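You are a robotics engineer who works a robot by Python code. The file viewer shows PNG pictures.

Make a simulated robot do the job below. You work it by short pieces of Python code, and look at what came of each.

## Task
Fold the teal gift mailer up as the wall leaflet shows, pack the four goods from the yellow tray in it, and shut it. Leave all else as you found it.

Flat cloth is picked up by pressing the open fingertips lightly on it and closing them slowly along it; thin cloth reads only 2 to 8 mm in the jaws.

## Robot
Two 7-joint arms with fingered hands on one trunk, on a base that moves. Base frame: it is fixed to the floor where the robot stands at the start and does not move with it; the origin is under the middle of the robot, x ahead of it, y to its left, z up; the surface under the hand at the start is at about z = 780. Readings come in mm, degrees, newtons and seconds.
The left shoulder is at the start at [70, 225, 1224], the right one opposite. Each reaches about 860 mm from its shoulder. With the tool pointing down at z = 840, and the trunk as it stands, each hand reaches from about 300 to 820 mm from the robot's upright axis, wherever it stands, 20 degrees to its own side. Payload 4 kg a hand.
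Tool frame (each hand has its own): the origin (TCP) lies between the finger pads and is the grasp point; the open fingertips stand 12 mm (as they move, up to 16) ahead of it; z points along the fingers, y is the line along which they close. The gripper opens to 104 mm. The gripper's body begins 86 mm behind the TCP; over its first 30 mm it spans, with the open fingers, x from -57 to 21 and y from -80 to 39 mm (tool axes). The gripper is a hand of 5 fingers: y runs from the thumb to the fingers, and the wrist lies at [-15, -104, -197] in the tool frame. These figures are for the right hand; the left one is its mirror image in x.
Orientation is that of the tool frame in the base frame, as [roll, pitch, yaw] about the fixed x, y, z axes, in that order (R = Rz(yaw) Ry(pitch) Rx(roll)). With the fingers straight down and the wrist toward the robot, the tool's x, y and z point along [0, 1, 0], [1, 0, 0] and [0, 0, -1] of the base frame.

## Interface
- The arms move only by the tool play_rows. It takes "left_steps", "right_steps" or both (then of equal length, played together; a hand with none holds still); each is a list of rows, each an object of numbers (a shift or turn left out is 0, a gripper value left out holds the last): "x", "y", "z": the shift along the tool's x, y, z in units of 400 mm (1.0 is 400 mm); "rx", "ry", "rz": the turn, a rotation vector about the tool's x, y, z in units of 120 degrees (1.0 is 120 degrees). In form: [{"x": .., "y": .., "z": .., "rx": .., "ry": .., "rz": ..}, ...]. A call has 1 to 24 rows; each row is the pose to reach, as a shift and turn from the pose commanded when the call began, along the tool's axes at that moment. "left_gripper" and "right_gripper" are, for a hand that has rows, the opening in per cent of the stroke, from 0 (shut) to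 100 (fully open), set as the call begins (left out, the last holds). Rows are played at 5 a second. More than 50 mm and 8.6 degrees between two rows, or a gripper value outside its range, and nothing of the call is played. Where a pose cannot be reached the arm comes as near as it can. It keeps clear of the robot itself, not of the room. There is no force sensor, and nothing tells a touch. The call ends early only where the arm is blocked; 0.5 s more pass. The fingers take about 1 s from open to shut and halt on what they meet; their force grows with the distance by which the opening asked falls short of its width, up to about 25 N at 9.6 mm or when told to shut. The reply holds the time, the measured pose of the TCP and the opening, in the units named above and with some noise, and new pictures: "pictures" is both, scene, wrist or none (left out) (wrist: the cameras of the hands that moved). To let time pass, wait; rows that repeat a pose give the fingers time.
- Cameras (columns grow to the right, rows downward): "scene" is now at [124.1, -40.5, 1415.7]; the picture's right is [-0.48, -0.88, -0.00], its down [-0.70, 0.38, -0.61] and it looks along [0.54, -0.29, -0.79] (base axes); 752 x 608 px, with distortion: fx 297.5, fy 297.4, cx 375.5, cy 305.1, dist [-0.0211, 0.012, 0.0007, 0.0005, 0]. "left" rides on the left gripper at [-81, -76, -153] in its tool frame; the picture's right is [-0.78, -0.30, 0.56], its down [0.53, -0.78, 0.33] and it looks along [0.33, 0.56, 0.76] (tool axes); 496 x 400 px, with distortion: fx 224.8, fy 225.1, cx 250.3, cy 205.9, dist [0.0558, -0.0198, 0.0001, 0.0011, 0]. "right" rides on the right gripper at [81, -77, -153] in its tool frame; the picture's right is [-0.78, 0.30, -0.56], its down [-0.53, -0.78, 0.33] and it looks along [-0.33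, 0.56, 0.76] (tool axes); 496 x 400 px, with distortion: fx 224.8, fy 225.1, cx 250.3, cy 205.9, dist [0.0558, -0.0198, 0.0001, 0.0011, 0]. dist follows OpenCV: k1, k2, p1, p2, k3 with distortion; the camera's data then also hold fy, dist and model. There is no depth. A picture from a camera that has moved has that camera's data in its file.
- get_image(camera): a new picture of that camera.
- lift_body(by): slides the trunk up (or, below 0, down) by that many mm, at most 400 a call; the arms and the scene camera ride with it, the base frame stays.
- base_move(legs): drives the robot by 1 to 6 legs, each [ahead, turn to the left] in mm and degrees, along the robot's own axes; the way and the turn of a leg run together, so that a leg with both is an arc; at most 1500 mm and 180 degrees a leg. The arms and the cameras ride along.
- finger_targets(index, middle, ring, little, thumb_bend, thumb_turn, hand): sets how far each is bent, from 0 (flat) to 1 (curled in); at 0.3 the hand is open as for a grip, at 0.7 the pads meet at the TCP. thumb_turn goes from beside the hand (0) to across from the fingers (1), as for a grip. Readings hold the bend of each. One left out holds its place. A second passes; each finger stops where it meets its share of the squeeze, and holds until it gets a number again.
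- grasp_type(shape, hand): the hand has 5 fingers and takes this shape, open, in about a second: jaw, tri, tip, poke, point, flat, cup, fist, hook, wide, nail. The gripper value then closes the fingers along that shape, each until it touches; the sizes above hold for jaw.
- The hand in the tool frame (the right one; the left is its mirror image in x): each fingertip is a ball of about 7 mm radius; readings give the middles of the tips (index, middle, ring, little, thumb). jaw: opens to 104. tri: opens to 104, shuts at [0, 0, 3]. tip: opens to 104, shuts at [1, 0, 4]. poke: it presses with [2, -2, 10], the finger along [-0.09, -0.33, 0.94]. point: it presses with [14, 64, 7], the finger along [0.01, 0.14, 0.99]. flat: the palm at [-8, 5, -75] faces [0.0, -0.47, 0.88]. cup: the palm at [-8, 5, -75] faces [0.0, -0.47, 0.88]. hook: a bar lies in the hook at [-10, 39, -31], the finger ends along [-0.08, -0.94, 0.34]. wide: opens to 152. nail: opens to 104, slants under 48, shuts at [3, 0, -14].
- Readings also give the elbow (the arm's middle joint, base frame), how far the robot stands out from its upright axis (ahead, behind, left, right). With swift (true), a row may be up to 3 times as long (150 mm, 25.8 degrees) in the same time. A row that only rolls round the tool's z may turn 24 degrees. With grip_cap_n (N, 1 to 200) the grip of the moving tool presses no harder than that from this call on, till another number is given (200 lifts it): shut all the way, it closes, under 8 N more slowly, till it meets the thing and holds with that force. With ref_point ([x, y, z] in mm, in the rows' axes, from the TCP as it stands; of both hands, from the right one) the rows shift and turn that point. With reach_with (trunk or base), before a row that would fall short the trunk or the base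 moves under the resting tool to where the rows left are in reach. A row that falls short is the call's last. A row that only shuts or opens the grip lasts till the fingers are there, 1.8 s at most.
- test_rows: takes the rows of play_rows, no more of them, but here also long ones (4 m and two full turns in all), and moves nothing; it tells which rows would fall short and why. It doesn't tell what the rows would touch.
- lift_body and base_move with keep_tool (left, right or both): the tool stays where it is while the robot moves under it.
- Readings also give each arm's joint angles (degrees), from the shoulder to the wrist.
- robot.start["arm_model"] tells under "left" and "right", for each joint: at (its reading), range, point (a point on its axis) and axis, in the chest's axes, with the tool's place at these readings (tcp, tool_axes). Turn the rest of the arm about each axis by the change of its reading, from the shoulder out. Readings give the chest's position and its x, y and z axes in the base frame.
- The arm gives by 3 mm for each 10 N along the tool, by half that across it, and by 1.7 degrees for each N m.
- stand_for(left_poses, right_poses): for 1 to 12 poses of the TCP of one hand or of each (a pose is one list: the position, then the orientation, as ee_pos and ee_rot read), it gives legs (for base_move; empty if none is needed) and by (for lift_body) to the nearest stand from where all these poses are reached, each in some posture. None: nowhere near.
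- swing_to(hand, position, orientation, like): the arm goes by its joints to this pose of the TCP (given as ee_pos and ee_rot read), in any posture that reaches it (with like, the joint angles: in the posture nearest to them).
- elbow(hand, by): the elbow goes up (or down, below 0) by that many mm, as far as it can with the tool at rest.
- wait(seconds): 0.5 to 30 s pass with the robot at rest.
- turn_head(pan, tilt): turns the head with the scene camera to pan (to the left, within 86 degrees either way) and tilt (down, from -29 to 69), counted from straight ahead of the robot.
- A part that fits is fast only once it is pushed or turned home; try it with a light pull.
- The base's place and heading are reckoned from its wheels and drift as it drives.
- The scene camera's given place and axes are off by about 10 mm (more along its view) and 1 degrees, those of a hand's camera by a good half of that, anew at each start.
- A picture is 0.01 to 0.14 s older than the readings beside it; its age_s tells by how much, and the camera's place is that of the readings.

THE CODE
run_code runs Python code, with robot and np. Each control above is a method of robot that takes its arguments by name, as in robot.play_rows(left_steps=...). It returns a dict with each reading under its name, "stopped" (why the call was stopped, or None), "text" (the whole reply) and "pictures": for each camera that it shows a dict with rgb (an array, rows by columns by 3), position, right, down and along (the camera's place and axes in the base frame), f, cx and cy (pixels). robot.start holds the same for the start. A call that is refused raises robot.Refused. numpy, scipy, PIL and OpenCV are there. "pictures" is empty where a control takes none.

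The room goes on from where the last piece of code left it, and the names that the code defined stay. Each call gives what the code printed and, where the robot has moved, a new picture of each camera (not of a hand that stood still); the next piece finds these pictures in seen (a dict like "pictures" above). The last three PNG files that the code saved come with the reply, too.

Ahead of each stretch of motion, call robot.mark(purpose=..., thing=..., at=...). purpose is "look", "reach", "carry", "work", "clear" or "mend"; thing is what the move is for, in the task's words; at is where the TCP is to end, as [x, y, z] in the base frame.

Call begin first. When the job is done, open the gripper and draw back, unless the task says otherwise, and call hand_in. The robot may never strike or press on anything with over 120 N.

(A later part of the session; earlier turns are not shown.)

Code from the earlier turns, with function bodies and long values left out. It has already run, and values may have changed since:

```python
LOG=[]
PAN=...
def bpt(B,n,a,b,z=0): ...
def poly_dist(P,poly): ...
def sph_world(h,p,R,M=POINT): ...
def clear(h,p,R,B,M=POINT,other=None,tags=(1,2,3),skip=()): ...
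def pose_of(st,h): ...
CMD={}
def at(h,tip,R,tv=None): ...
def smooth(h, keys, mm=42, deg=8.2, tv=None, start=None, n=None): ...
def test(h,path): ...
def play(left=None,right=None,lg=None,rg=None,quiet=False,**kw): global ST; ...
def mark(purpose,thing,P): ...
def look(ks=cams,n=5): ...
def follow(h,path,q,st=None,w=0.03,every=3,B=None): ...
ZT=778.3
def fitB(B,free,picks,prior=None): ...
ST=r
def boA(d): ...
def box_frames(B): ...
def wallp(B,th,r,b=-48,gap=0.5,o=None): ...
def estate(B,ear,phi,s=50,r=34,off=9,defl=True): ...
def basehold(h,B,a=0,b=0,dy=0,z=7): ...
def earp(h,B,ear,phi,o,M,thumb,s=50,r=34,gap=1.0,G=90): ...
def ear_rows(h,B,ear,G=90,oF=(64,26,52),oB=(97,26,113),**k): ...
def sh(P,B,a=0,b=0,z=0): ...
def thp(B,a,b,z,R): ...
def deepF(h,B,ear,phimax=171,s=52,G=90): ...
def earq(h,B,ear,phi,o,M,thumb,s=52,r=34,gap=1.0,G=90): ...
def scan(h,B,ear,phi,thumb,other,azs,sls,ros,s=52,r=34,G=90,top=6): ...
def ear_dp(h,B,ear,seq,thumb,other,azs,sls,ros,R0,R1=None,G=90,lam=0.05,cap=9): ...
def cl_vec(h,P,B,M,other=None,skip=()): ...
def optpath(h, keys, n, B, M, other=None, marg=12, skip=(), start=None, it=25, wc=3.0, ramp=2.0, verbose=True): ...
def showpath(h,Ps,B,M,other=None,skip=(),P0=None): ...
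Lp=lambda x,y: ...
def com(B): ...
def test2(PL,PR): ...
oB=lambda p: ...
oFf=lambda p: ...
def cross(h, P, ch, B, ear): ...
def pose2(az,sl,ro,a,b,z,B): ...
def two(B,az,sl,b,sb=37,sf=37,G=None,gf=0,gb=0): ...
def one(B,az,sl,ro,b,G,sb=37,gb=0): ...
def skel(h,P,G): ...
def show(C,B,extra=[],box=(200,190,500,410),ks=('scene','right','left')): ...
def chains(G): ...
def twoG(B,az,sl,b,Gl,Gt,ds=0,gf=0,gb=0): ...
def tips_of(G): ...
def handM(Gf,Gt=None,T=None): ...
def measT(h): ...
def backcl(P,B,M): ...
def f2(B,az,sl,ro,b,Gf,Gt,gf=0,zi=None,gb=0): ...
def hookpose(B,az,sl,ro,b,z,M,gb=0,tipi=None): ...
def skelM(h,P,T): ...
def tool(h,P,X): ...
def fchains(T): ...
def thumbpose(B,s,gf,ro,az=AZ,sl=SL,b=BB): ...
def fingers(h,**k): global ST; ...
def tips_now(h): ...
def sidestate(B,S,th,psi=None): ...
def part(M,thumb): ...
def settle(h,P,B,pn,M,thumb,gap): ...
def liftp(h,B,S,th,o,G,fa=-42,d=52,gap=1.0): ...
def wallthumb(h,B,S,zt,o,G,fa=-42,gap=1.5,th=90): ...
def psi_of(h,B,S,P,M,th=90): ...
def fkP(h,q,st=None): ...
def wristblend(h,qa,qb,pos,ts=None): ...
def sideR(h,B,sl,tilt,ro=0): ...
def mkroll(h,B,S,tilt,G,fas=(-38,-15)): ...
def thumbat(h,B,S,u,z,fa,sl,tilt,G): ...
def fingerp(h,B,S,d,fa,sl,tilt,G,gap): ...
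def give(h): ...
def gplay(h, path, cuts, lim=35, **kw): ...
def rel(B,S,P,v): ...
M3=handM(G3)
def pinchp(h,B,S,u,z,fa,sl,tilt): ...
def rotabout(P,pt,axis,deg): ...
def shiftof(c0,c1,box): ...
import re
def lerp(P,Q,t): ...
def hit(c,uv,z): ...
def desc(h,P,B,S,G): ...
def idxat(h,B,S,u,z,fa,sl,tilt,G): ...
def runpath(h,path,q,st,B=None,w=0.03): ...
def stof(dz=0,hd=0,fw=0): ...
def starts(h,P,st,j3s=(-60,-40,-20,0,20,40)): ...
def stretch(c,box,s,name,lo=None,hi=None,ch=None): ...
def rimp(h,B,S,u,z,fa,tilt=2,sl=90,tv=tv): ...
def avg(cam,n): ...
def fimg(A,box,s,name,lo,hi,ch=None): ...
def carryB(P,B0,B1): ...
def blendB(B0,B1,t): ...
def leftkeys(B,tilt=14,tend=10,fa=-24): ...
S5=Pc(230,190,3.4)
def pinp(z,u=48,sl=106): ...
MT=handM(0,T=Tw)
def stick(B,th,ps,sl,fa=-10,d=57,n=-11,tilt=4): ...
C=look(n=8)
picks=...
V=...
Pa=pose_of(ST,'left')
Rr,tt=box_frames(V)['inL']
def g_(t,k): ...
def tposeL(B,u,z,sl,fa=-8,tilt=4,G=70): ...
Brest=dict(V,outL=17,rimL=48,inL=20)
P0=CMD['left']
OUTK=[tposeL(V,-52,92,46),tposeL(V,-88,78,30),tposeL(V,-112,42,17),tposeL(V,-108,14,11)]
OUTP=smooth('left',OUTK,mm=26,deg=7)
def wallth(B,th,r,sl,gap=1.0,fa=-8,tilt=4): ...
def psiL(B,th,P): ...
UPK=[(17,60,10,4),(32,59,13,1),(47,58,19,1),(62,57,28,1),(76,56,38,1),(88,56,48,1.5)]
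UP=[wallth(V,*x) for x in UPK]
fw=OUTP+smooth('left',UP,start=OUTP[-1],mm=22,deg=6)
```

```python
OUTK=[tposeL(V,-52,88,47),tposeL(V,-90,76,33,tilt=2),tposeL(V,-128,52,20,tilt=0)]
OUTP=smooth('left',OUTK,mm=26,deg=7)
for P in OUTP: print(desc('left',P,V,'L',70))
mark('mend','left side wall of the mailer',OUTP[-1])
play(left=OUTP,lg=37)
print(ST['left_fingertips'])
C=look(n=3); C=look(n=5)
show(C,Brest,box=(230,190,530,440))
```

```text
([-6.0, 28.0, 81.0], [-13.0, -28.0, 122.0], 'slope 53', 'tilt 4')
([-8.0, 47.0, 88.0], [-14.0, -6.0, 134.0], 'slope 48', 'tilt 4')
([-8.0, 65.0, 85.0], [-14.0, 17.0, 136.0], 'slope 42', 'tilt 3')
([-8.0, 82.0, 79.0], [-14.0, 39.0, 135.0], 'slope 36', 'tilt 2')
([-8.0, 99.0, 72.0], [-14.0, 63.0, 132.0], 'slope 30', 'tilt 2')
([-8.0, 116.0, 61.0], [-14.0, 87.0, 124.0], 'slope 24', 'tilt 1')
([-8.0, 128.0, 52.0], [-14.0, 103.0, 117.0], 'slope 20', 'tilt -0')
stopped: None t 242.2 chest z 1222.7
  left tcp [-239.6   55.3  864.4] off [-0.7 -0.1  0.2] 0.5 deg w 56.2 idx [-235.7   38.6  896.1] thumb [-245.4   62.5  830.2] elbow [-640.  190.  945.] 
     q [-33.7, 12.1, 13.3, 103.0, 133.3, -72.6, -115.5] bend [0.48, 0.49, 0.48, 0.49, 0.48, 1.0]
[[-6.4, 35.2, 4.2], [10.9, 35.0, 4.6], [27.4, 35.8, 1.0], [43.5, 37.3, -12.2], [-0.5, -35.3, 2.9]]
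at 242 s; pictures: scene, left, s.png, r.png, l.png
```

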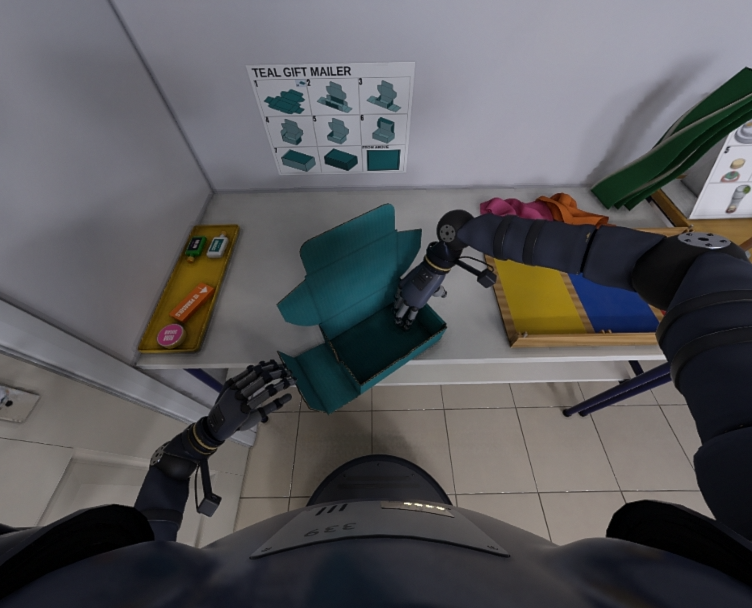

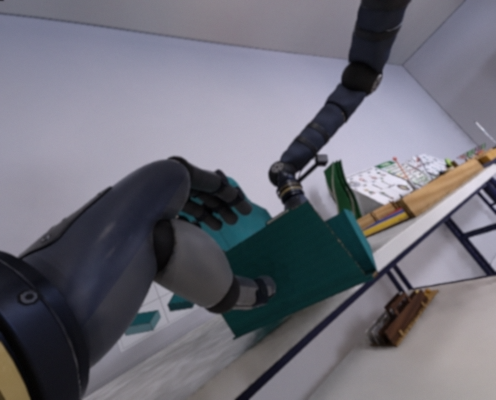

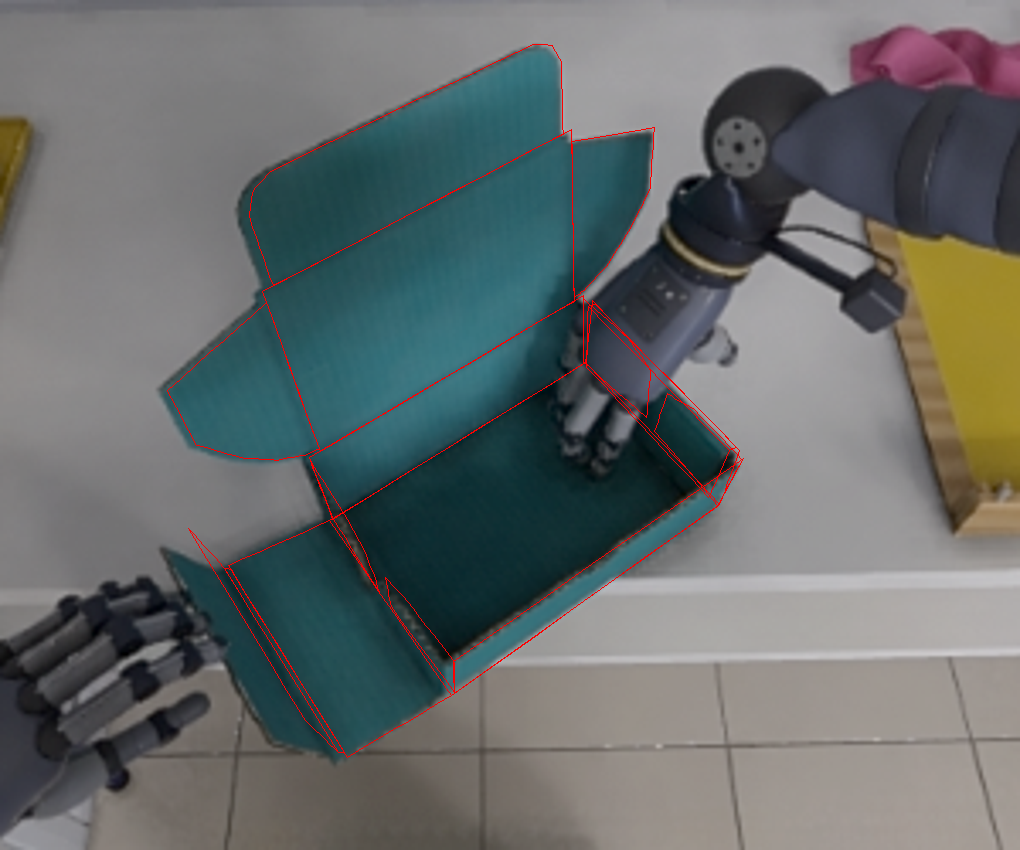

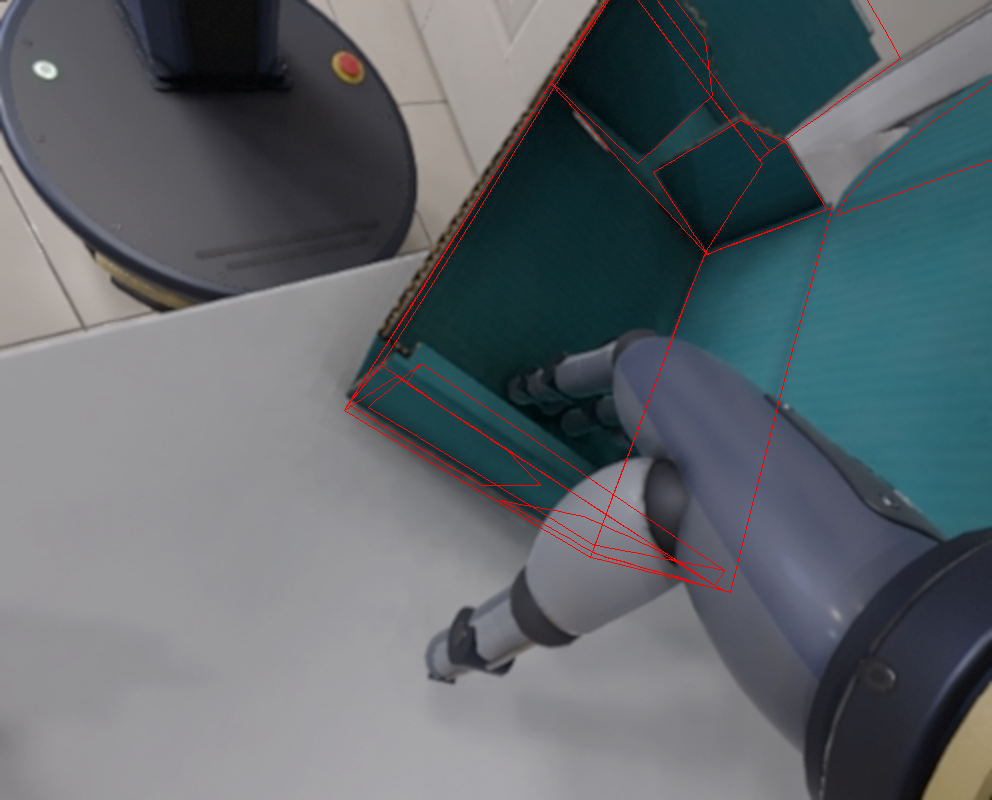

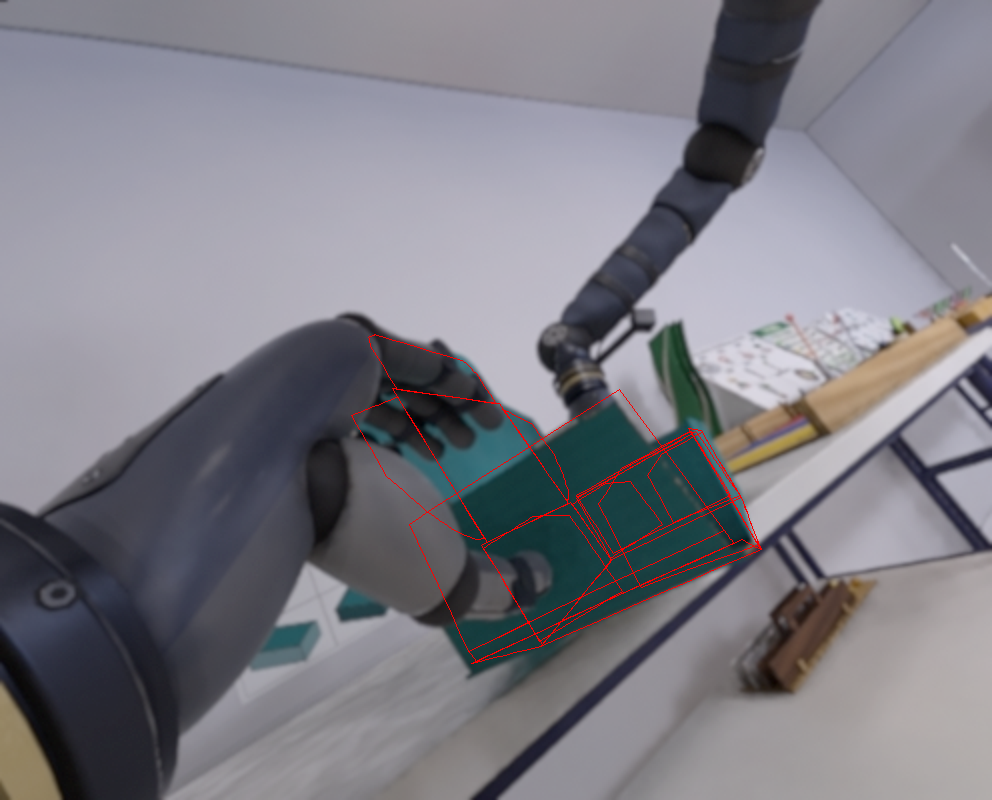

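```python
picks=[(C['scene'],'inL',(-67.5,268.5),S5(270,743)),(C['scene'],'inL',(67.5,268.5),S5(160,548)),(C['scene'],'base',(-74.5,113),S5(448,696)),(C['scene'],'front',(-149,111),S5(447,664)),(C['scene'],'outL',(-74.5,189),S5(338,763)),(C['scene'],'outL',(74.5,189),S5(218,568)),
(C['scene'],'front',(-149,-111),S5(739,463)),(C['scene'],'dustR',(265,-168),S5(654,130)),(C['scene'],'dustL',(265,168),S5(159,392)),(C['right'],'base',(-74.5,-113),Lp(346,397)),(C['right'],'inL',(67.5,268.5),Lp(881,61)),(C['right'],'base',(74.5,111),Lp(706,251)),(C['left'],'inL',(-67.5,268.5),Lp(613,403)),(C['left'],'outL',(74.5,189),Lp(470,678))]
V=fitB(dict(V,outL=17,rimL=45,inL=15),['a','b','yaw','outL','rimL','inL'],picks,prior=dict(rimL=20,inL=20))
for n,b in (('outL',189),('rimL',196),('inL',268.5),('inL',271.5)): print(n,b,rel(V,'L',(bpt(V,n,0,b),np.eye(3)),np.zeros(3)))
UPK=[(V['outL'],61,12,5),(32,59,14,1),(47,58,19,1),(62,57,28,1),(76,56,38,1),(88,56,48,1.5)]
TL=[-1,-1,0,2,4,5]
UP=[wallth(V,*x,tilt=t) for x,t in zip(UPK,TL)]
for x,P in zip(UPK,UP): print(x,desc('left',P,V,'L',70),psiL(V,x[0],P),clear('left',*P,None,M3,tags=(0,1,2,3))[0])
INK=[tposeL(V,-126,20,15,tilt=-1),tposeL(V,-100,4,12,tilt=-1)]
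fw=smooth('left',INK+UP,mm=22,deg=6)
for P in fw: print(desc('left',P,V,'L',70),clear('left',*P,V,M3[part(M3,True)],tags=(0,1,2,3))[0],clear('left',*P,V,M3[part(M3,False)],tags=(0,1,2,3))[0])
print(test('left',fw)); follow('left',fw,np.array(ST['left_joint angles']),B=None,every=3)
```

```text
{'a': -102.9, 'b': -127.8, 'yaw': 33.8, 'back': 84.0, 'front': 86.3, 'earFR': 89, 'earFL': 88, 'earBR': 87.5, 'lid': 0, 'earBL': 87, 'outR': 90.7, 'rimR': 68, 'inR': 113, 'outL': 12.6, 'roll': 0, 'dz': 0, 'rimL': 30.7, 'inL': 32.4} res [0.6 0.8 1.4 0.7 0.3 1.6 0.7 0.6 1.  0.5 4.1 1.2 3.  1.1]
outL 189 [ 0. 74. 17.]
rimL 196 [ 0. 79. 22.]
inL 268.5 [ 0. 97. 92.]
inL 271.5 [ 0. 98. 95.]
(12.6, 61, 12, 5) ([-8.0, 63.0, -0.0], [-14.0, 47.0, 68.0], 'slope 12', 'tilt -1') (np.float64(121.0), 50, [23.0, 79.0], (34.1, 'outL', 2)) (47.0, 'table', 0)
(32, 59, 14, 1) ([-8.0, 56.0, 23.0], [-14.0, 38.0, 91.0], 'slope 14', 'tilt -1') (np.float64(101.0), 49, [13.0, 103.0], (36.1, 'outL', 2)) (48.1, 'table', 0)
(47, 58, 19, 1) ([-8.0, 47.0, 36.0], [-14.0, 24.0, 102.0], 'slope 19', 'tilt 0') (np.float64(90.0), 46, [-5.0, 115.0], (38.9, 'outL', 2)) (50.9, 'table', 0)
(62, 57, 28, 1) ([-8.0, 36.0, 46.0], [-14.0, 2.0, 107.0], 'slope 28', 'tilt 2') (np.float64(84.0), 44, [-30.0, 117.0], (40.6, 'outL', 2)) (53.4, 'table', 0)
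(76, 56, 38, 1) ([-8.0, 24.0, 53.0], [-14.0, -20.0, 107.0], 'slope 38', 'tilt 4') (np.float64(80.0), 42, [-55.0, 111.0], (41.6, 'outL', 2)) (54.6, 'table', 0)
(88, 56, 48, 1.5) ([-8.0, 13.0, 56.0], [-14.0, -40.0, 102.0], 'slope 48', 'tilt 5') (np.float64(77.0), 41, [-75.0, 101.0], (42.7, 'outL', 2)) (55.1, 'table', 0)
([-9.0, 127.0, 38.0], [-15.0, 104.0, 104.0], 'slope 18', 'tilt 0') (34.0, 'inL', 0) (5.1, 'inL', 0)
([-8.0, 125.0, 18.0], [-14.0, 107.0, 85.0], 'slope 15', 'tilt -1') (37.8, 'inL', 0) (2.9, 'inL', 0)
([-8.0, 108.0, 6.0], [-14.0, 91.0, 74.0], 'slope 13', 'tilt -1') (24.6, 'inL', 0) (-7.8, 'inL', 0)
([-8.0, 87.0, 2.0], [-14.0, 72.0, 70.0], 'slope 12', 'tilt -1') (12.3, 'outL', 0) (-8.9, 'inL', 1)
([-8.0, 67.0, -0.0], [-14.0, 52.0, 68.0], 'slope 12', 'tilt -1') (7.3, 'outL', 0) (-10.1, 'inL', 1)
([-8.0, 58.0, 14.0], [-14.0, 41.0, 82.0], 'slope 13', 'tilt -1') (-8.0, 'outL', 0) (-7.7, 'inL', 1)
([-8.0, 51.0, 32.0], [-14.0, 30.0, 98.0], 'slope 17', 'tilt -0') (-10.1, 'inL', 1) (9.0, 'inL', 1)
([-8.0, 43.0, 41.0], [-14.0, 15.0, 105.0], 'slope 22', 'tilt 1') (-10.3, 'inL', 1) (20.5, 'inL', 1)
([-8.0, 36.0, 46.0], [-14.0, 3.0, 107.0], 'slope 28', 'tilt 2') (-10.7, 'inL', 1) (30.1, 'earFL', 0)
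([-8.0, 30.0, 50.0], [-14.0, -10.0, 108.0], 'slope 33', 'tilt 3') (0.4, 'inL', 1) (31.4, 'earFL', 0)
([-8.0, 23.0, 53.0], [-14.0, -22.0, 107.0], 'slope 39', 'tilt 4') (11.4, 'inL', 1) (34.7, 'earFL', 0)
([-8.0, 17.0, 55.0], [-14.0, -33.0, 104.0], 'slope 44', 'tilt 5') (9.1, 'earFL', 0) (39.2, 'earBL', 0)
([-8.0, 13.0, 56.0], [-14.0, -40.0, 102.0], 'slope 48', 'tilt 5') (5.1, 'earFL', 0) (43.1, 'earBL', 0)
every row is in reach
   0 [ -31.   10.   15.   98.  132.  -78. -116.] err 0.0 elbow [-626.  178.  935.] (25, 'torso')
   3 [ -22.    3.   15.   84.  128.  -88. -120.] err 0.0 elbow [-579.  138.  909.] (8, 'torso')
   6 [ -23.    0.   13.   95.  121.  -78. -113.] err 0.0 elbow [-588.  122.  912.] (0, 'torso')
   9 [-27.   4.   6. 113. 103. -57. -99.] err 0.0 elbow [-607.  141.  920.] (9, 'torso')
   12 [-24.  11.  -5. 122.  75. -45. -72.] err 0.0 elbow [-591.  180.  919.] (26, 'torso')
at 242 s; pictures: scene
```

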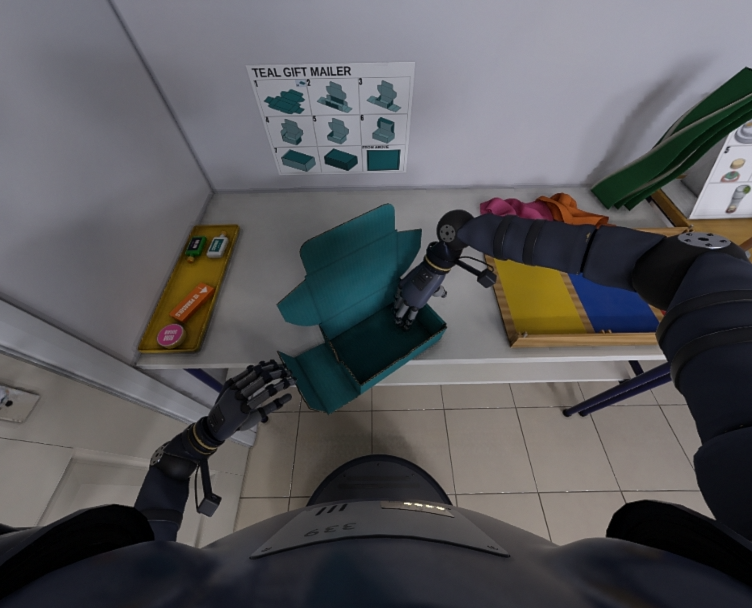

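```python
UPK=[(12,67,11,5),(30,66,13,1),(46,62,19,1),(62,58,28,1),(76,56,38,1),(88,56,48,1.5)]
UP=[wallth(V,*x,tilt=t) for x,t in zip(UPK,TL)]
for x,P in zip(UPK,UP): print(x,desc('left',P,V,'L',70),psiL(V,x[0],P))
INK=[tposeL(V,-134,24,15,tilt=-1),tposeL(V,-118,2,12,tilt=-1),tposeL(V,-92,-5,11,tilt=-1)]
fw=smooth('left',INK+UP,mm=22,deg=6)
for i,P in enumerate(fw): print(i,desc('left',P,V,'L',70),clear('left',*P,V,M3[part(M3,True)],tags=(0,1,2,3))[0],clear('left',*P,V,M3[part(M3,False)],tags=(0,1,2,3))[0])
k=int(np.argmin([np.linalg.norm(P[0]-UP[2][0]) for P in fw]))+1; print(k)
mark('work','left side wall of the mailer',fw[-1])
ok=gplay('left',fw[:k],[5],lim=35)
C=look(n=2); C=look(n=5)
show(C,dict(V,outL=46,rimL=48,inL=40),box=(230,190,530,440))
```

```text
(12, 67, 11, 5) ([-8.0, 69.0, 0.0], [-14.0, 54.0, 69.0], 'slope 11', 'tilt -1') (np.float64(114.0), 49, [31.0, 85.0], (39.7, 'outL', 2))
(30, 66, 13, 1) ([-8.0, 62.0, 25.0], [-14.0, 46.0, 93.0], 'slope 13', 'tilt -1') (np.float64(95.0), 49, [23.0, 108.0], (41.2, 'outL', 2))
(46, 62, 19, 1) ([-8.0, 51.0, 38.0], [-14.0, 27.0, 104.0], 'slope 19', 'tilt 0') (np.float64(87.0), 47, [0.0, 118.0], (41.1, 'outL', 2))
(62, 58, 28, 1) ([-8.0, 36.0, 47.0], [-14.0, 3.0, 108.0], 'slope 28', 'tilt 2') (np.float64(83.0), 44, [-29.0, 118.0], (41.0, 'outL', 2))
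(76, 56, 38, 1) ([-8.0, 24.0, 53.0], [-14.0, -20.0, 107.0], 'slope 38', 'tilt 4') (np.float64(80.0), 42, [-55.0, 111.0], (41.6, 'outL', 2))
(88, 56, 48, 1.5) ([-8.0, 13.0, 56.0], [-14.0, -40.0, 102.0], 'slope 48', 'tilt 5') (np.float64(77.0), 41, [-75.0, 101.0], (42.7, 'outL', 2))
0 ([-9.0, 132.0, 40.0], [-15.0, 109.0, 106.0], 'slope 18', 'tilt 0') (38.6, 'inL', 0) (9.8, 'inL', 0)
1 ([-8.0, 133.0, 19.0], [-14.0, 114.0, 87.0], 'slope 14', 'tilt -1') (44.7, 'inL', 0) (10.1, 'inL', 0)
2 ([-8.0, 118.0, 2.0], [-14.0, 103.0, 71.0], 'slope 12', 'tilt -1') (36.0, 'inL', 0) (2.9, 'inL', 0)
3 ([-8.0, 98.0, -5.0], [-14.0, 83.0, 64.0], 'slope 11', 'tilt -1') (24.2, 'rimL', 0) (-7.3, 'inL', 0)
4 ([-8.0, 77.0, -3.0], [-14.0, 62.0, 66.0], 'slope 11', 'tilt -1') (12.1, 'outL', 0) (-8.6, 'inL', 1)
5 ([-8.0, 65.0, 12.0], [-14.0, 50.0, 81.0], 'slope 12', 'tilt -1') (-5.2, 'outL', 0) (-6.9, 'inL', 1)
6 ([-8.0, 59.0, 31.0], [-14.0, 39.0, 98.0], 'slope 15', 'tilt -1') (-7.4, 'inL', 1) (9.1, 'inL', 1)
7 ([-8.0, 47.0, 41.0], [-14.0, 21.0, 106.0], 'slope 21', 'tilt 0') (-9.3, 'inL', 1) (20.0, 'inL', 1)
8 ([-8.0, 38.0, 46.0], [-14.0, 6.0, 108.0], 'slope 27', 'tilt 2') (-10.4, 'inL', 1) (30.3, 'inL', 1)
9 ([-8.0, 31.0, 50.0], [-14.0, -8.0, 108.0], 'slope 32', 'tilt 3') (-1.1, 'inL', 1) (31.4, 'earFL', 0)
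10 ([-8.0, 24.0, 53.0], [-14.0, -21.0, 107.0], 'slope 38', 'tilt 4') (10.4, 'inL', 1) (34.4, 'earFL', 0)
11 ([-8.0, 17.0, 55.0], [-14.0, -33.0, 104.0], 'slope 44', 'tilt 5') (9.3, 'earFL', 0) (39.1, 'earBL', 0)
12 ([-8.0, 13.0, 56.0], [-14.0, -40.0, 102.0], 'slope 48', 'tilt 5') (5.1, 'earFL', 0) (43.1, 'earBL', 0)
8
stopped: None t 243.7 chest z 1223.9
  left tcp [-213.6   21.9  811.8] off [-0.8 -0.3  1.4] 0.0 deg w 56.3 idx [-213.     9.4  845.6] thumb [-216.3   24.8  776.6] elbow [-577.  162.  912.] 
     q [-21.1, 7.5, 7.9, 81.0, 135.2, -84.0, -125.7] bend [0.48, 0.49, 0.48, 0.49, 0.48, 1.0]
   force est 11 N after row 5
stopped: None t 244.8 chest z 1222.8
  left tcp [-194.2   -6.   853.5] off [-1.   1.3  0.8] 0.3 deg w 57.0 idx [-190.1  -22.4  883.7] thumb [-200.9    3.   817.9] elbow [-601.  188.  924.] 
     q [-26.5, 12.2, 2.0, 101.6, 129.4, -61.9, -116.7] bend [0.49, 0.48, 0.51, 0.51, 0.47, 1.0]
   force est 6 N after row 8
at 245 s; pictures: scene, left, s.png, r.png, l.png
```

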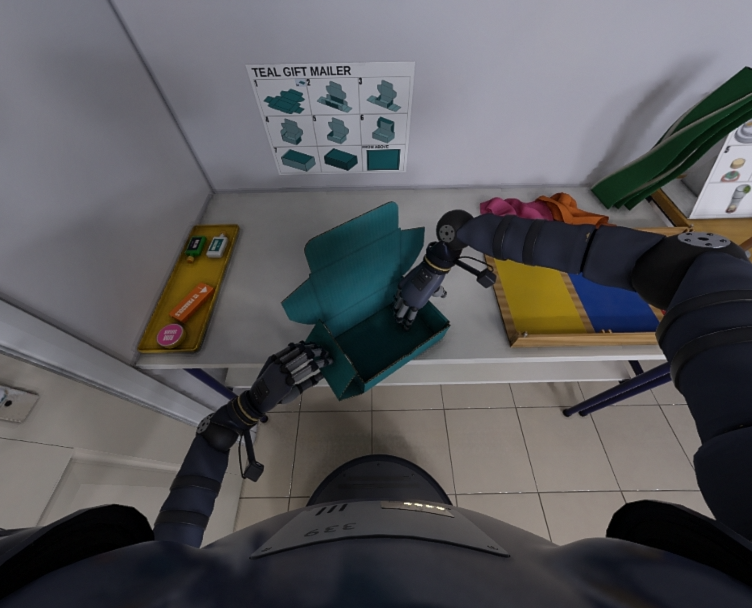

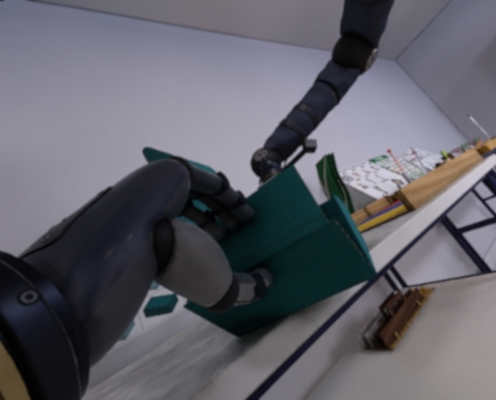

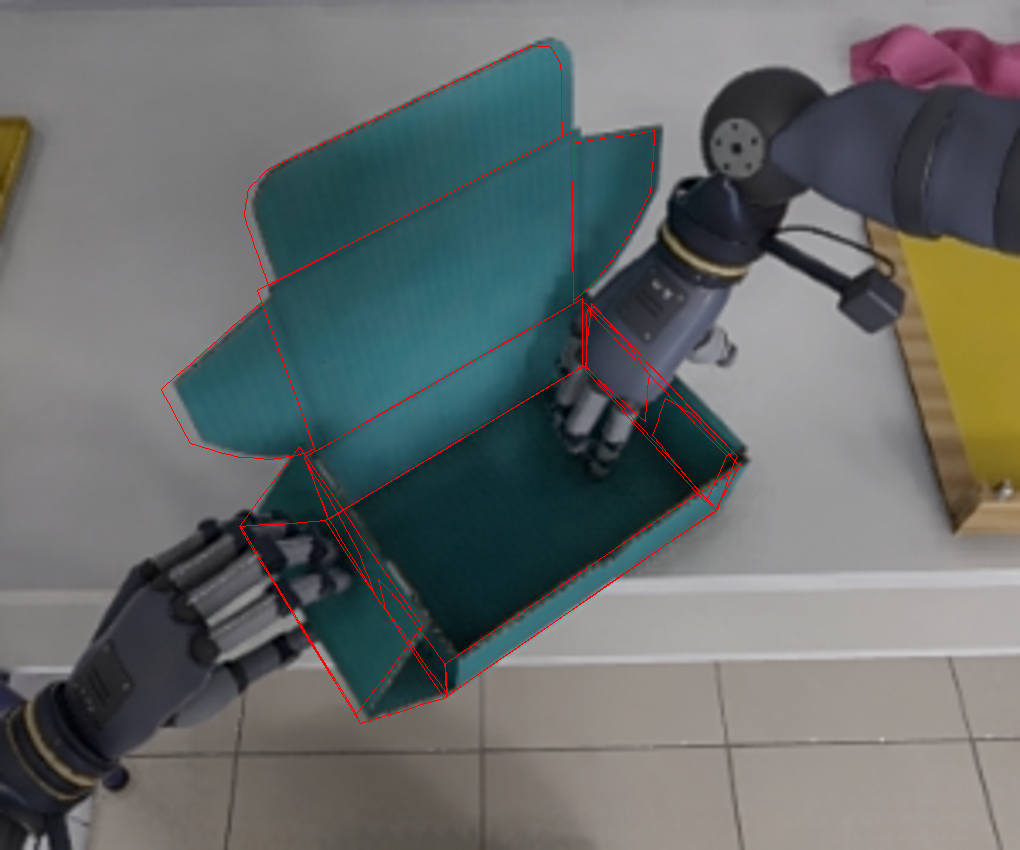

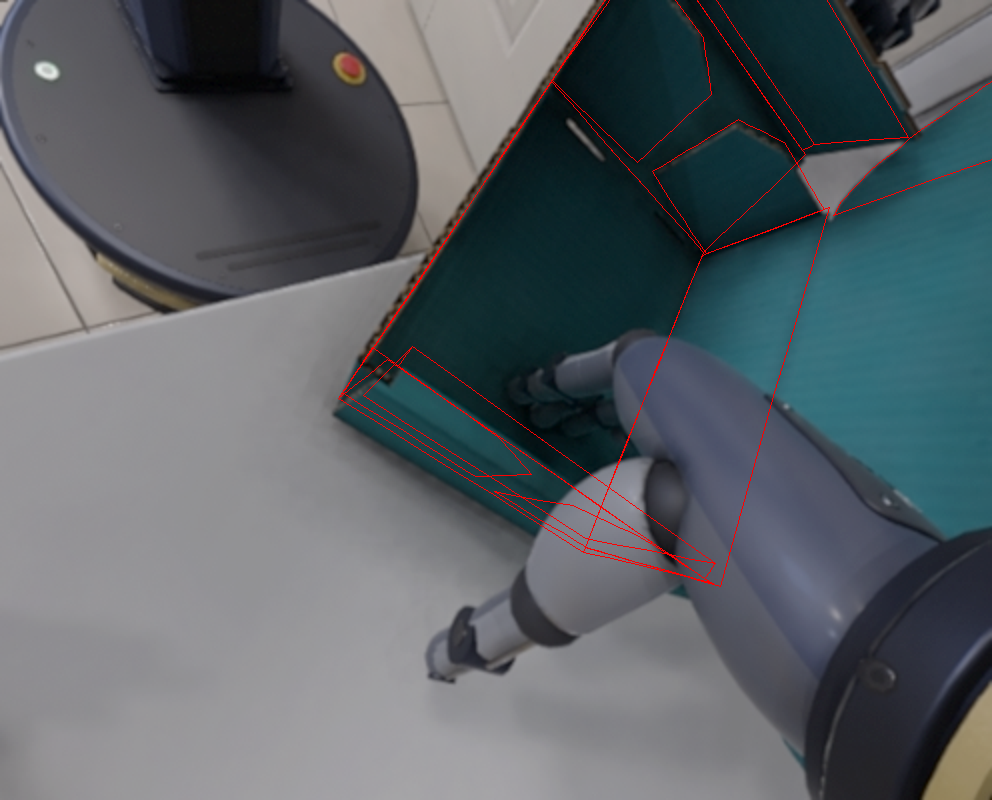

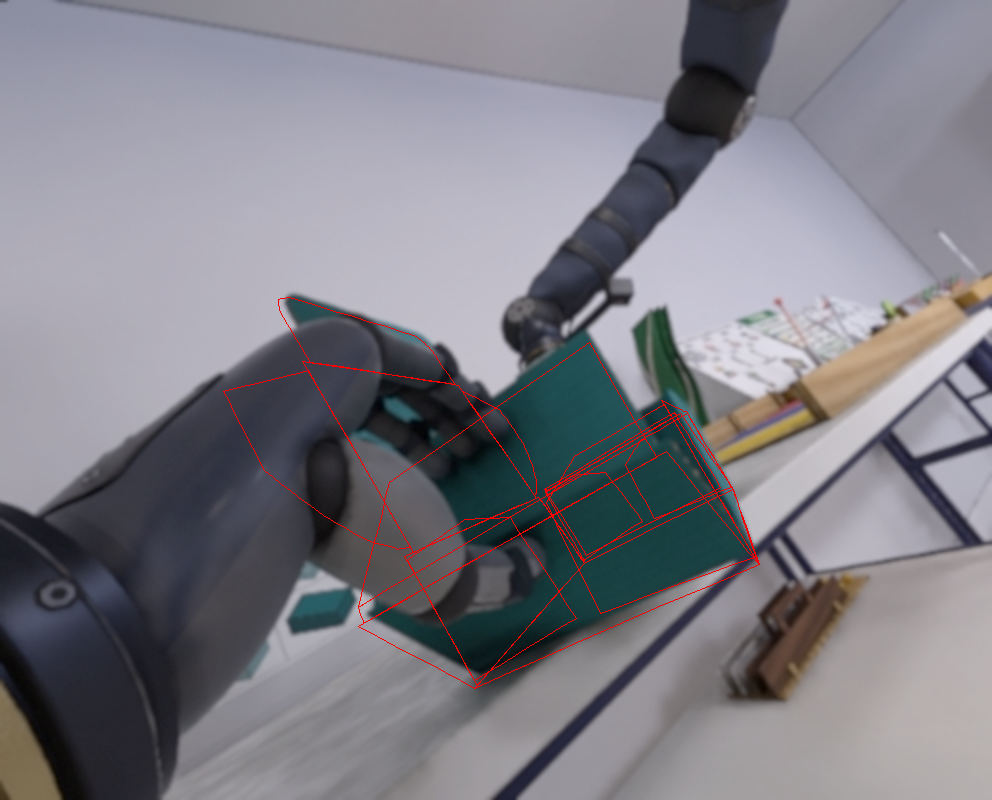

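```python
picks=[(C['scene'],'base',(-74.5,113),S5(456,691)),(C['scene'],'front',(-149,111),S5(457,656)),(C['scene'],'outL',(-74.5,189),S5(370,716)),
(C['scene'],'front',(-149,-111),S5(748,458)),(C['scene'],'dustR',(265,-168),S5(663,126)),(C['scene'],'dustL',(265,168),S5(175,382)),(C['right'],'base',(-74.5,-113),Lp(334,414)),(C['right'],'front',(-149,-111),Lp(361,364)),(C['right'],'inL',(67.5,268.5),Lp(921,132)),(C['right'],'base',(74.5,111),Lp(700,258)),(C['left'],'inL',(-67.5,268.5),Lp(587,330)),(C['left'],'outL',(74.5,189),Lp(368,614)),(C['left'],'base',(-74.5,113),Lp(754,548)),(C['left'],'base',(74.5,113),Lp(477,677))]
V4=fitB(dict(V,outL=50,rimL=45,inL=40,roll=1,dz=2),['a','b','yaw','outL','rimL','inL','roll','dz'],picks,prior=dict(rimL=20,inL=20))
show(C,V4,box=(230,190,530,440),ks=('scene',))
print(ST['right_fingertips'],pose_of(ST,'right')[0]-CMD['right'][0],ST['chest axes'][0])
print(bpt(V4,'base',0,-113)[2]-ZT,bpt(V4,'base',0,113)[2]-ZT)
```

```text
{'a': -99.8, 'b': -133.4, 'yaw': 34.2, 'back': 84.0, 'front': 86.3, 'earFR': 89, 'earFL': 88, 'earBR': 87.5, 'lid': 0, 'earBL': 87, 'outR': 90.7, 'rimR': 68, 'inR': 113, 'outL': 45.4, 'roll': 0.2, 'dz': 2.9, 'rimL': 47.5, 'inL': 37.9} res [0.6 0.4 0.6 0.7 0.8 0.9 1.8 1.1 0.7 1.8 1.2 0.6 1.8 1.4]
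[[5.5, 58.5, 3.0], [-10.7, 54.3, 5.1], [-26.8, 59.8, 0.0], [-42.8, 54.9, -18.7], [-0.4, -58.8, 0.9]] [-0.4   2.26  5.95] [0.9187, -0.3949, 0.0011]
3.305556390079687 4.094443609920177
at 245 s; pictures: s.png
```

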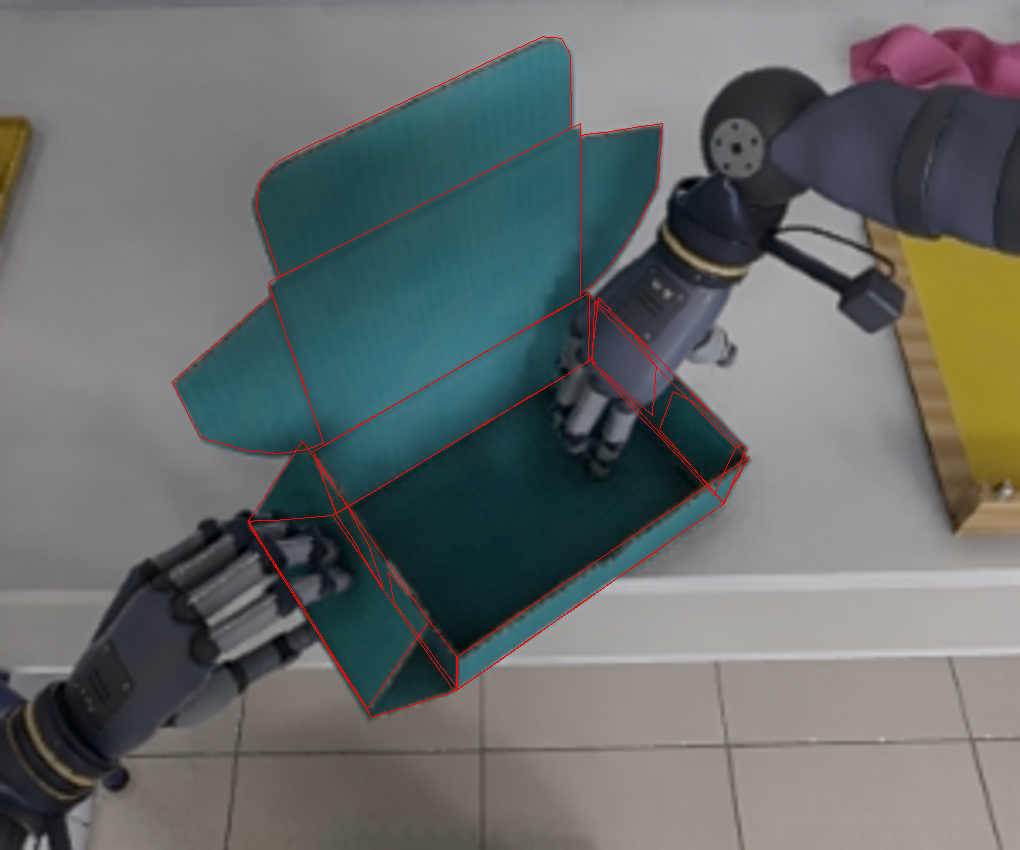

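```python
V=dict(V4,roll=0,dz=0); V['a']+=0.6; V['b']-=0.9
UP2=[wallth(V,*x,tilt=t) for x,t in zip([(62,59,28,1),(76,57,38,1),(87,57,48,1.5)],[2,4,5])]
RL=[tposeL(V,u,z,sl,tilt=t) for u,z,sl,t in [(-12,57,56,5),(-12,56,63,6),(-12,55,70,6),(-12,53,76,7),(-12,50,83,7)]]
fw=smooth('left',UP2+RL,mm=18,deg=6.5)
ORh=sph_world('right',*pose_of(ST,'right'),handM(118))
for i,P in enumerate(fw): print(i,desc('left',P,V,'L',70),clear('left',*P,dict(V,outL=90,rimL=68,inL=113),M3,other=ORh,tags=(0,1,2,3),skip=('inL','rimL','outL','earFL','earBL'))[:2])
print(test('left',fw)); follow('left',fw,np.array(ST['left_joint angles']),B=None,every=3)
mark('work','left inner wall of the mailer',fw[-1])
ok=gplay('left',fw[:8],[5],lim=30)
C=look(n=2); C=look(n=5)
show(C,dict(V,outL=89,rimL=55,inL=48),box=(230,190,530,440))
```

```text
0 ([-7.0, 45.0, 45.0], [-13.0, 15.0, 108.0], 'slope 24', 'tilt 1') [(41.5, 'dustL', 1), (53.4, 'table', 0)]
1 ([-8.0, 34.0, 49.0], [-14.0, -3.0, 109.0], 'slope 30', 'tilt 2') [(42.7, 'dustL', 1), (49.8, 'lid', 0)]
2 ([-8.0, 26.0, 53.0], [-14.0, -16.0, 109.0], 'slope 36', 'tilt 4') [(44.5, 'dustL', 1), (46.0, 'lid', 0)]
3 ([-8.0, 19.0, 55.0], [-14.0, -29.0, 106.0], 'slope 42', 'tilt 4') [(45.3, 'dustL', 1), (45.4, 'lid', 0)]
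4 ([-8.0, 14.0, 57.0], [-14.0, -39.0, 103.0], 'slope 48', 'tilt 5') [(45.4, 'lid', 0), (45.9, 'dustL', 1)]
5 ([-8.0, 12.0, 57.0], [-14.0, -46.0, 97.0], 'slope 54', 'tilt 5') [(44.9, 'lid', 0), (46.0, 'dustL', 1)]
6 ([-8.0, 12.0, 56.0], [-14.0, -50.0, 90.0], 'slope 60', 'tilt 6') [(44.6, 'lid', 0), (47.0, 'dustL', 1)]
7 ([-8.0, 12.0, 56.0], [-14.0, -53.0, 82.0], 'slope 67', 'tilt 6') [(44.0, 'lid', 0), (48.0, 'dustL', 1)]
8 ([-8.0, 12.0, 54.0], [-14.0, -55.0, 74.0], 'slope 73', 'tilt 6') [(43.4, 'lid', 0), (45.4, 'back', 0)]
9 ([-8.0, 12.0, 52.0], [-14.0, -57.0, 64.0], 'slope 79', 'tilt 7') [(42.7, 'lid', 0), (43.0, 'back', 0)]
10 ([-8.0, 12.0, 50.0], [-14.0, -58.0, 57.0], 'slope 83', 'tilt 7') [(42.0, 'back', 0), (42.0, 'lid', 0)]
every row is in reach
   0 [ -26.   11.    2.  105.  123.  -58. -113.] err 0.0 elbow [-603.  178.  923.] (25, 'torso')
   3 [-24.  19.  -9. 119.  92. -36. -83.] err 0.0 elbow [-588.  218.  929.] (43, 'torso')
   6 [-16.  19. -16. 126.  48. -45. -41.] err 0.0 elbow [-547.  220.  917.] (44, 'torso')
   9 [ -7.  15. -23. 127.  26. -68. -26.] err 0.0 elbow [-495.  193.  902.] (33, 'torso')
   10 [ -4.  15. -25. 126.  24. -73. -23.] err 0.0 elbow [-479.  191.  901.] (33, 'torso')
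stopped: None t 249.2 chest z 1223.2
  left tcp [-163.9  -53.3  861. ] off [-0.1  0.7 -0.1] 0.3 deg w 44.8 idx [-155.1  -76.2  875.9] thumb [-175.5  -34.7  837.8] elbow [-555.  267.  941.] 
     q [-19.6, 28.5, -18.4, 122.4, 75.2, -25.9, -62.0] bend [0.54, 0.54, 0.57, 0.58, 0.53, 1.0]
   force est 5 N after row 5
stopped: None t 250.3 chest z 1223.1
  left tcp [-159.6  -60.9  851.8] off [-0.7  0.2  1.3] 0.1 deg w 44.5 idx [-148.7  -86.7  858.3] thumb [-174.7  -37.2  836.7] elbow [-530.  215.  911.] 
     q [-13.6, 18.4, -18.1, 127.8, 38.7, -52.4, -34.2] bend [0.54, 0.54, 0.57, 0.58, 0.53, 1.0]
   force est 5 N after row 8
at 250 s; pictures: scene, left, s.png, r.png, l.png
```

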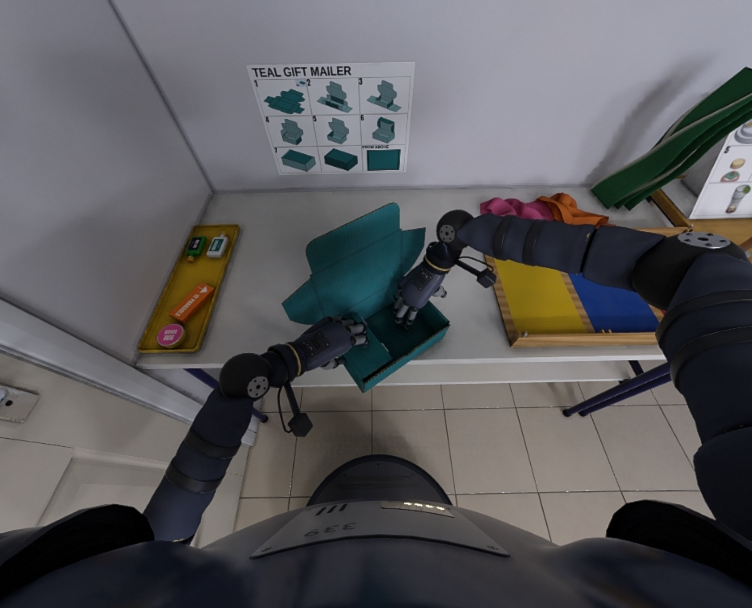

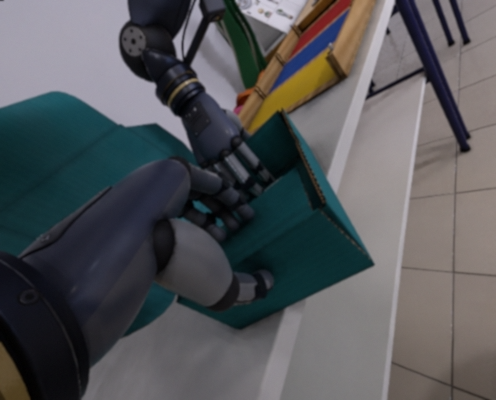

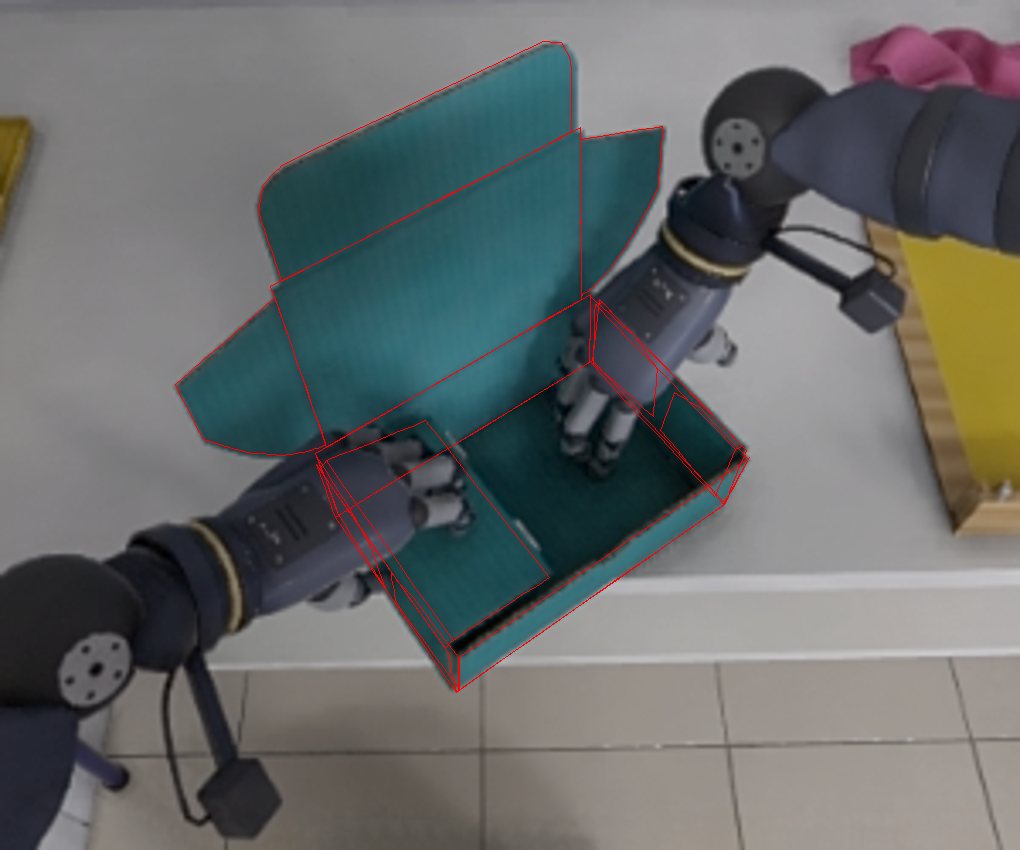

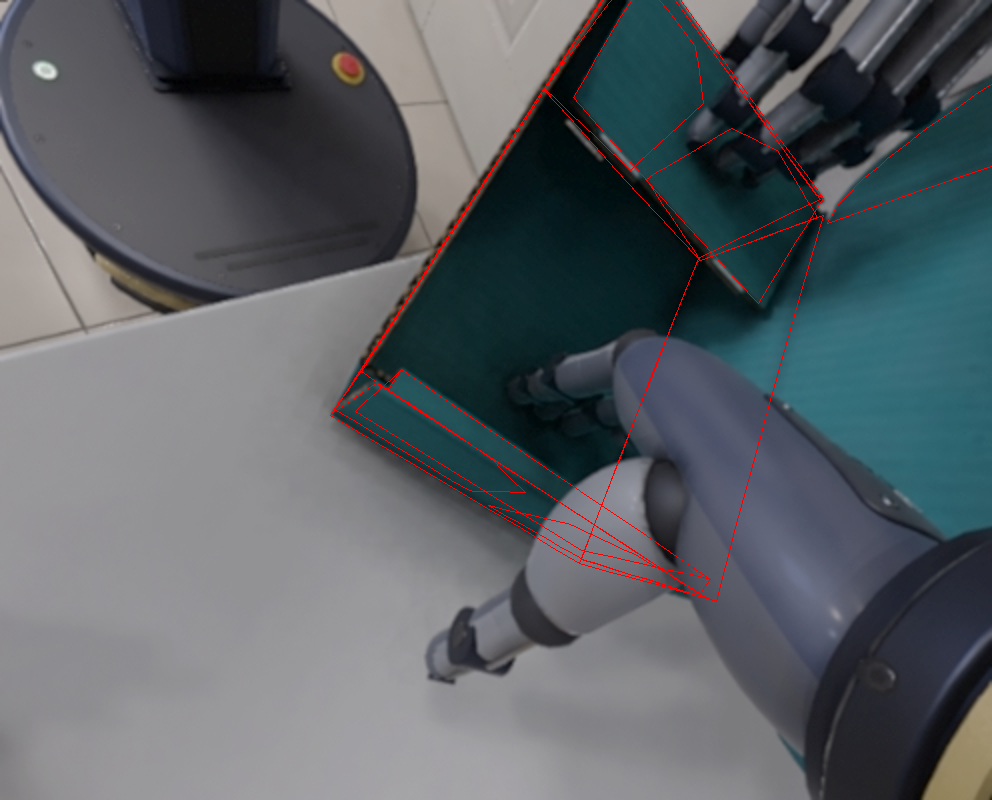

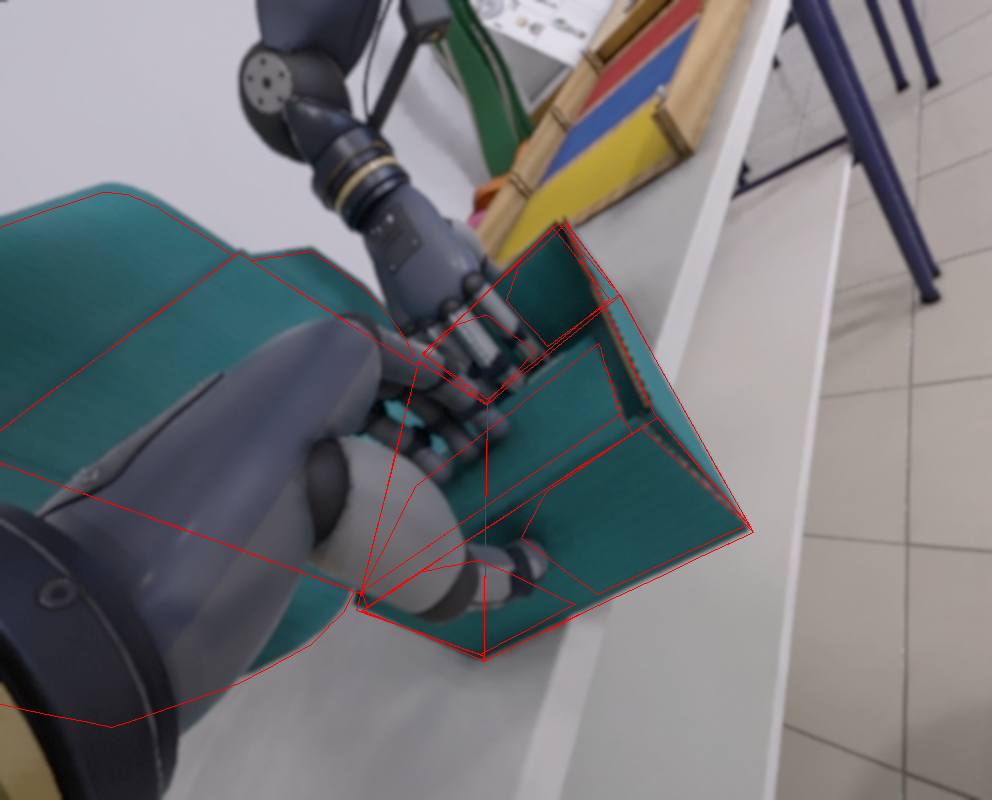

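```python
Pa=pose_of(ST,'left'); print([rel(V,'L',Pa,np.array(t)).tolist() for t in ST['left_fingertips']],ST['left_fingertips'])
K1L=tposeL(V,-12.5,53,76,tilt=6,G=60); K2L=tposeL(V,-13,46,86,tilt=7,G=58)
LOWL=pinchp('left',V,'L',5,21,-10,90,8)
fa_=smooth('left',[K1L,K2L],mm=14,deg=7)
fb_=smooth('left',[pinchp('left',V,'L',9,36,-10,89,8),LOWL],start=K2L,mm=12,deg=7)
for P in fa_+fb_: print(desc('left',P,V,'L',58))
print(test('left',fa_+fb_))
mark('work','left inner wall of the mailer',LOWL)
ok=gplay('left',fa_,[],lim=30)
if ok: ok=gplay('left',fb_,[],lim=30,lg=12)
print(ST['left_fingertips'])
C=look(n=2); C=look(n=5)
show(C,dict(V,outL=89,rimL=70,inL=90),box=(230,190,530,440))
```

```text
[[-14.0, -46.0, 80.0], [2.0, -45.0, 82.0], [18.0, -40.0, 85.0], [32.0, -35.0, 99.0], [-8.0, 10.0, 58.0]] [[-5.9, 27.8, 4.4], [10.7, 28.2, 3.7], [26.9, 24.1, 1.1], [42.1, 25.7, -12.2], [0.5, -31.8, 2.7]]
([-8.0, 9.0, 56.0], [-14.0, -46.0, 74.0], 'slope 71', 'tilt 6')
([-8.0, 12.0, 53.0], [-14.0, -45.0, 65.0], 'slope 76', 'tilt 6')
([-8.0, 13.0, 49.0], [-14.0, -45.0, 56.0], 'slope 82', 'tilt 7')
([-8.0, 13.0, 46.0], [-14.0, -45.0, 48.0], 'slope 86', 'tilt 7')
([-9.0, 16.0, 42.0], [-15.0, -42.0, 43.0], 'slope 87', 'tilt 7')
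([-10.0, 20.0, 35.0], [-16.0, -38.0, 34.0], 'slope 89', 'tilt 8')
([-10.0, 23.0, 27.0], [-16.0, -35.0, 25.0], 'slope 90', 'tilt 8')
([-10.0, 24.0, 21.0], [-16.0, -34.0, 19.0], 'slope 90', 'tilt 8')
every row is in reach
stopped: None t 251.7 chest z 1223.1
  left tcp [-161.2  -58.   830.4] off [-0.4  0.5  1.1] 0.2 deg w 58.7 idx [-143.2  -93.8  828.3] thumb [-180.8  -28.4  824.5] elbow [-480.  181.  900.] 
     q [-3.8, 13.5, -25.1, 126.1, 22.0, -75.9, -24.5] bend [0.46, 0.47, 0.49, 0.48, 0.49, 1.0]
   force est 5 N after row 4
stopped: None t 253.0 chest z 1224.2
  left tcp [-169.7  -52.3  802.4] off [-1.2 -1.5  0.1] 0.4 deg w 41.3 idx [-154.6  -83.1  798.5] thumb [-178.6  -37.8  800.7] elbow [-485.  183.  901.] 
     q [-5.4, 13.5, -26.2, 123.4, 18.8, -75.2, -25.7] bend [0.49, 0.51, 0.52, 0.52, 0.61, 1.0]
   force est 13 N after row 4
[[-5.2, 33.9, 3.4], [11.1, 31.1, 3.0], [27.3, 30.8, -0.2], [42.0, 32.8, -11.5], [0.5, -17.0, 1.7]]
at 253 s; pictures: scene, left, s.png, r.png, l.png
```

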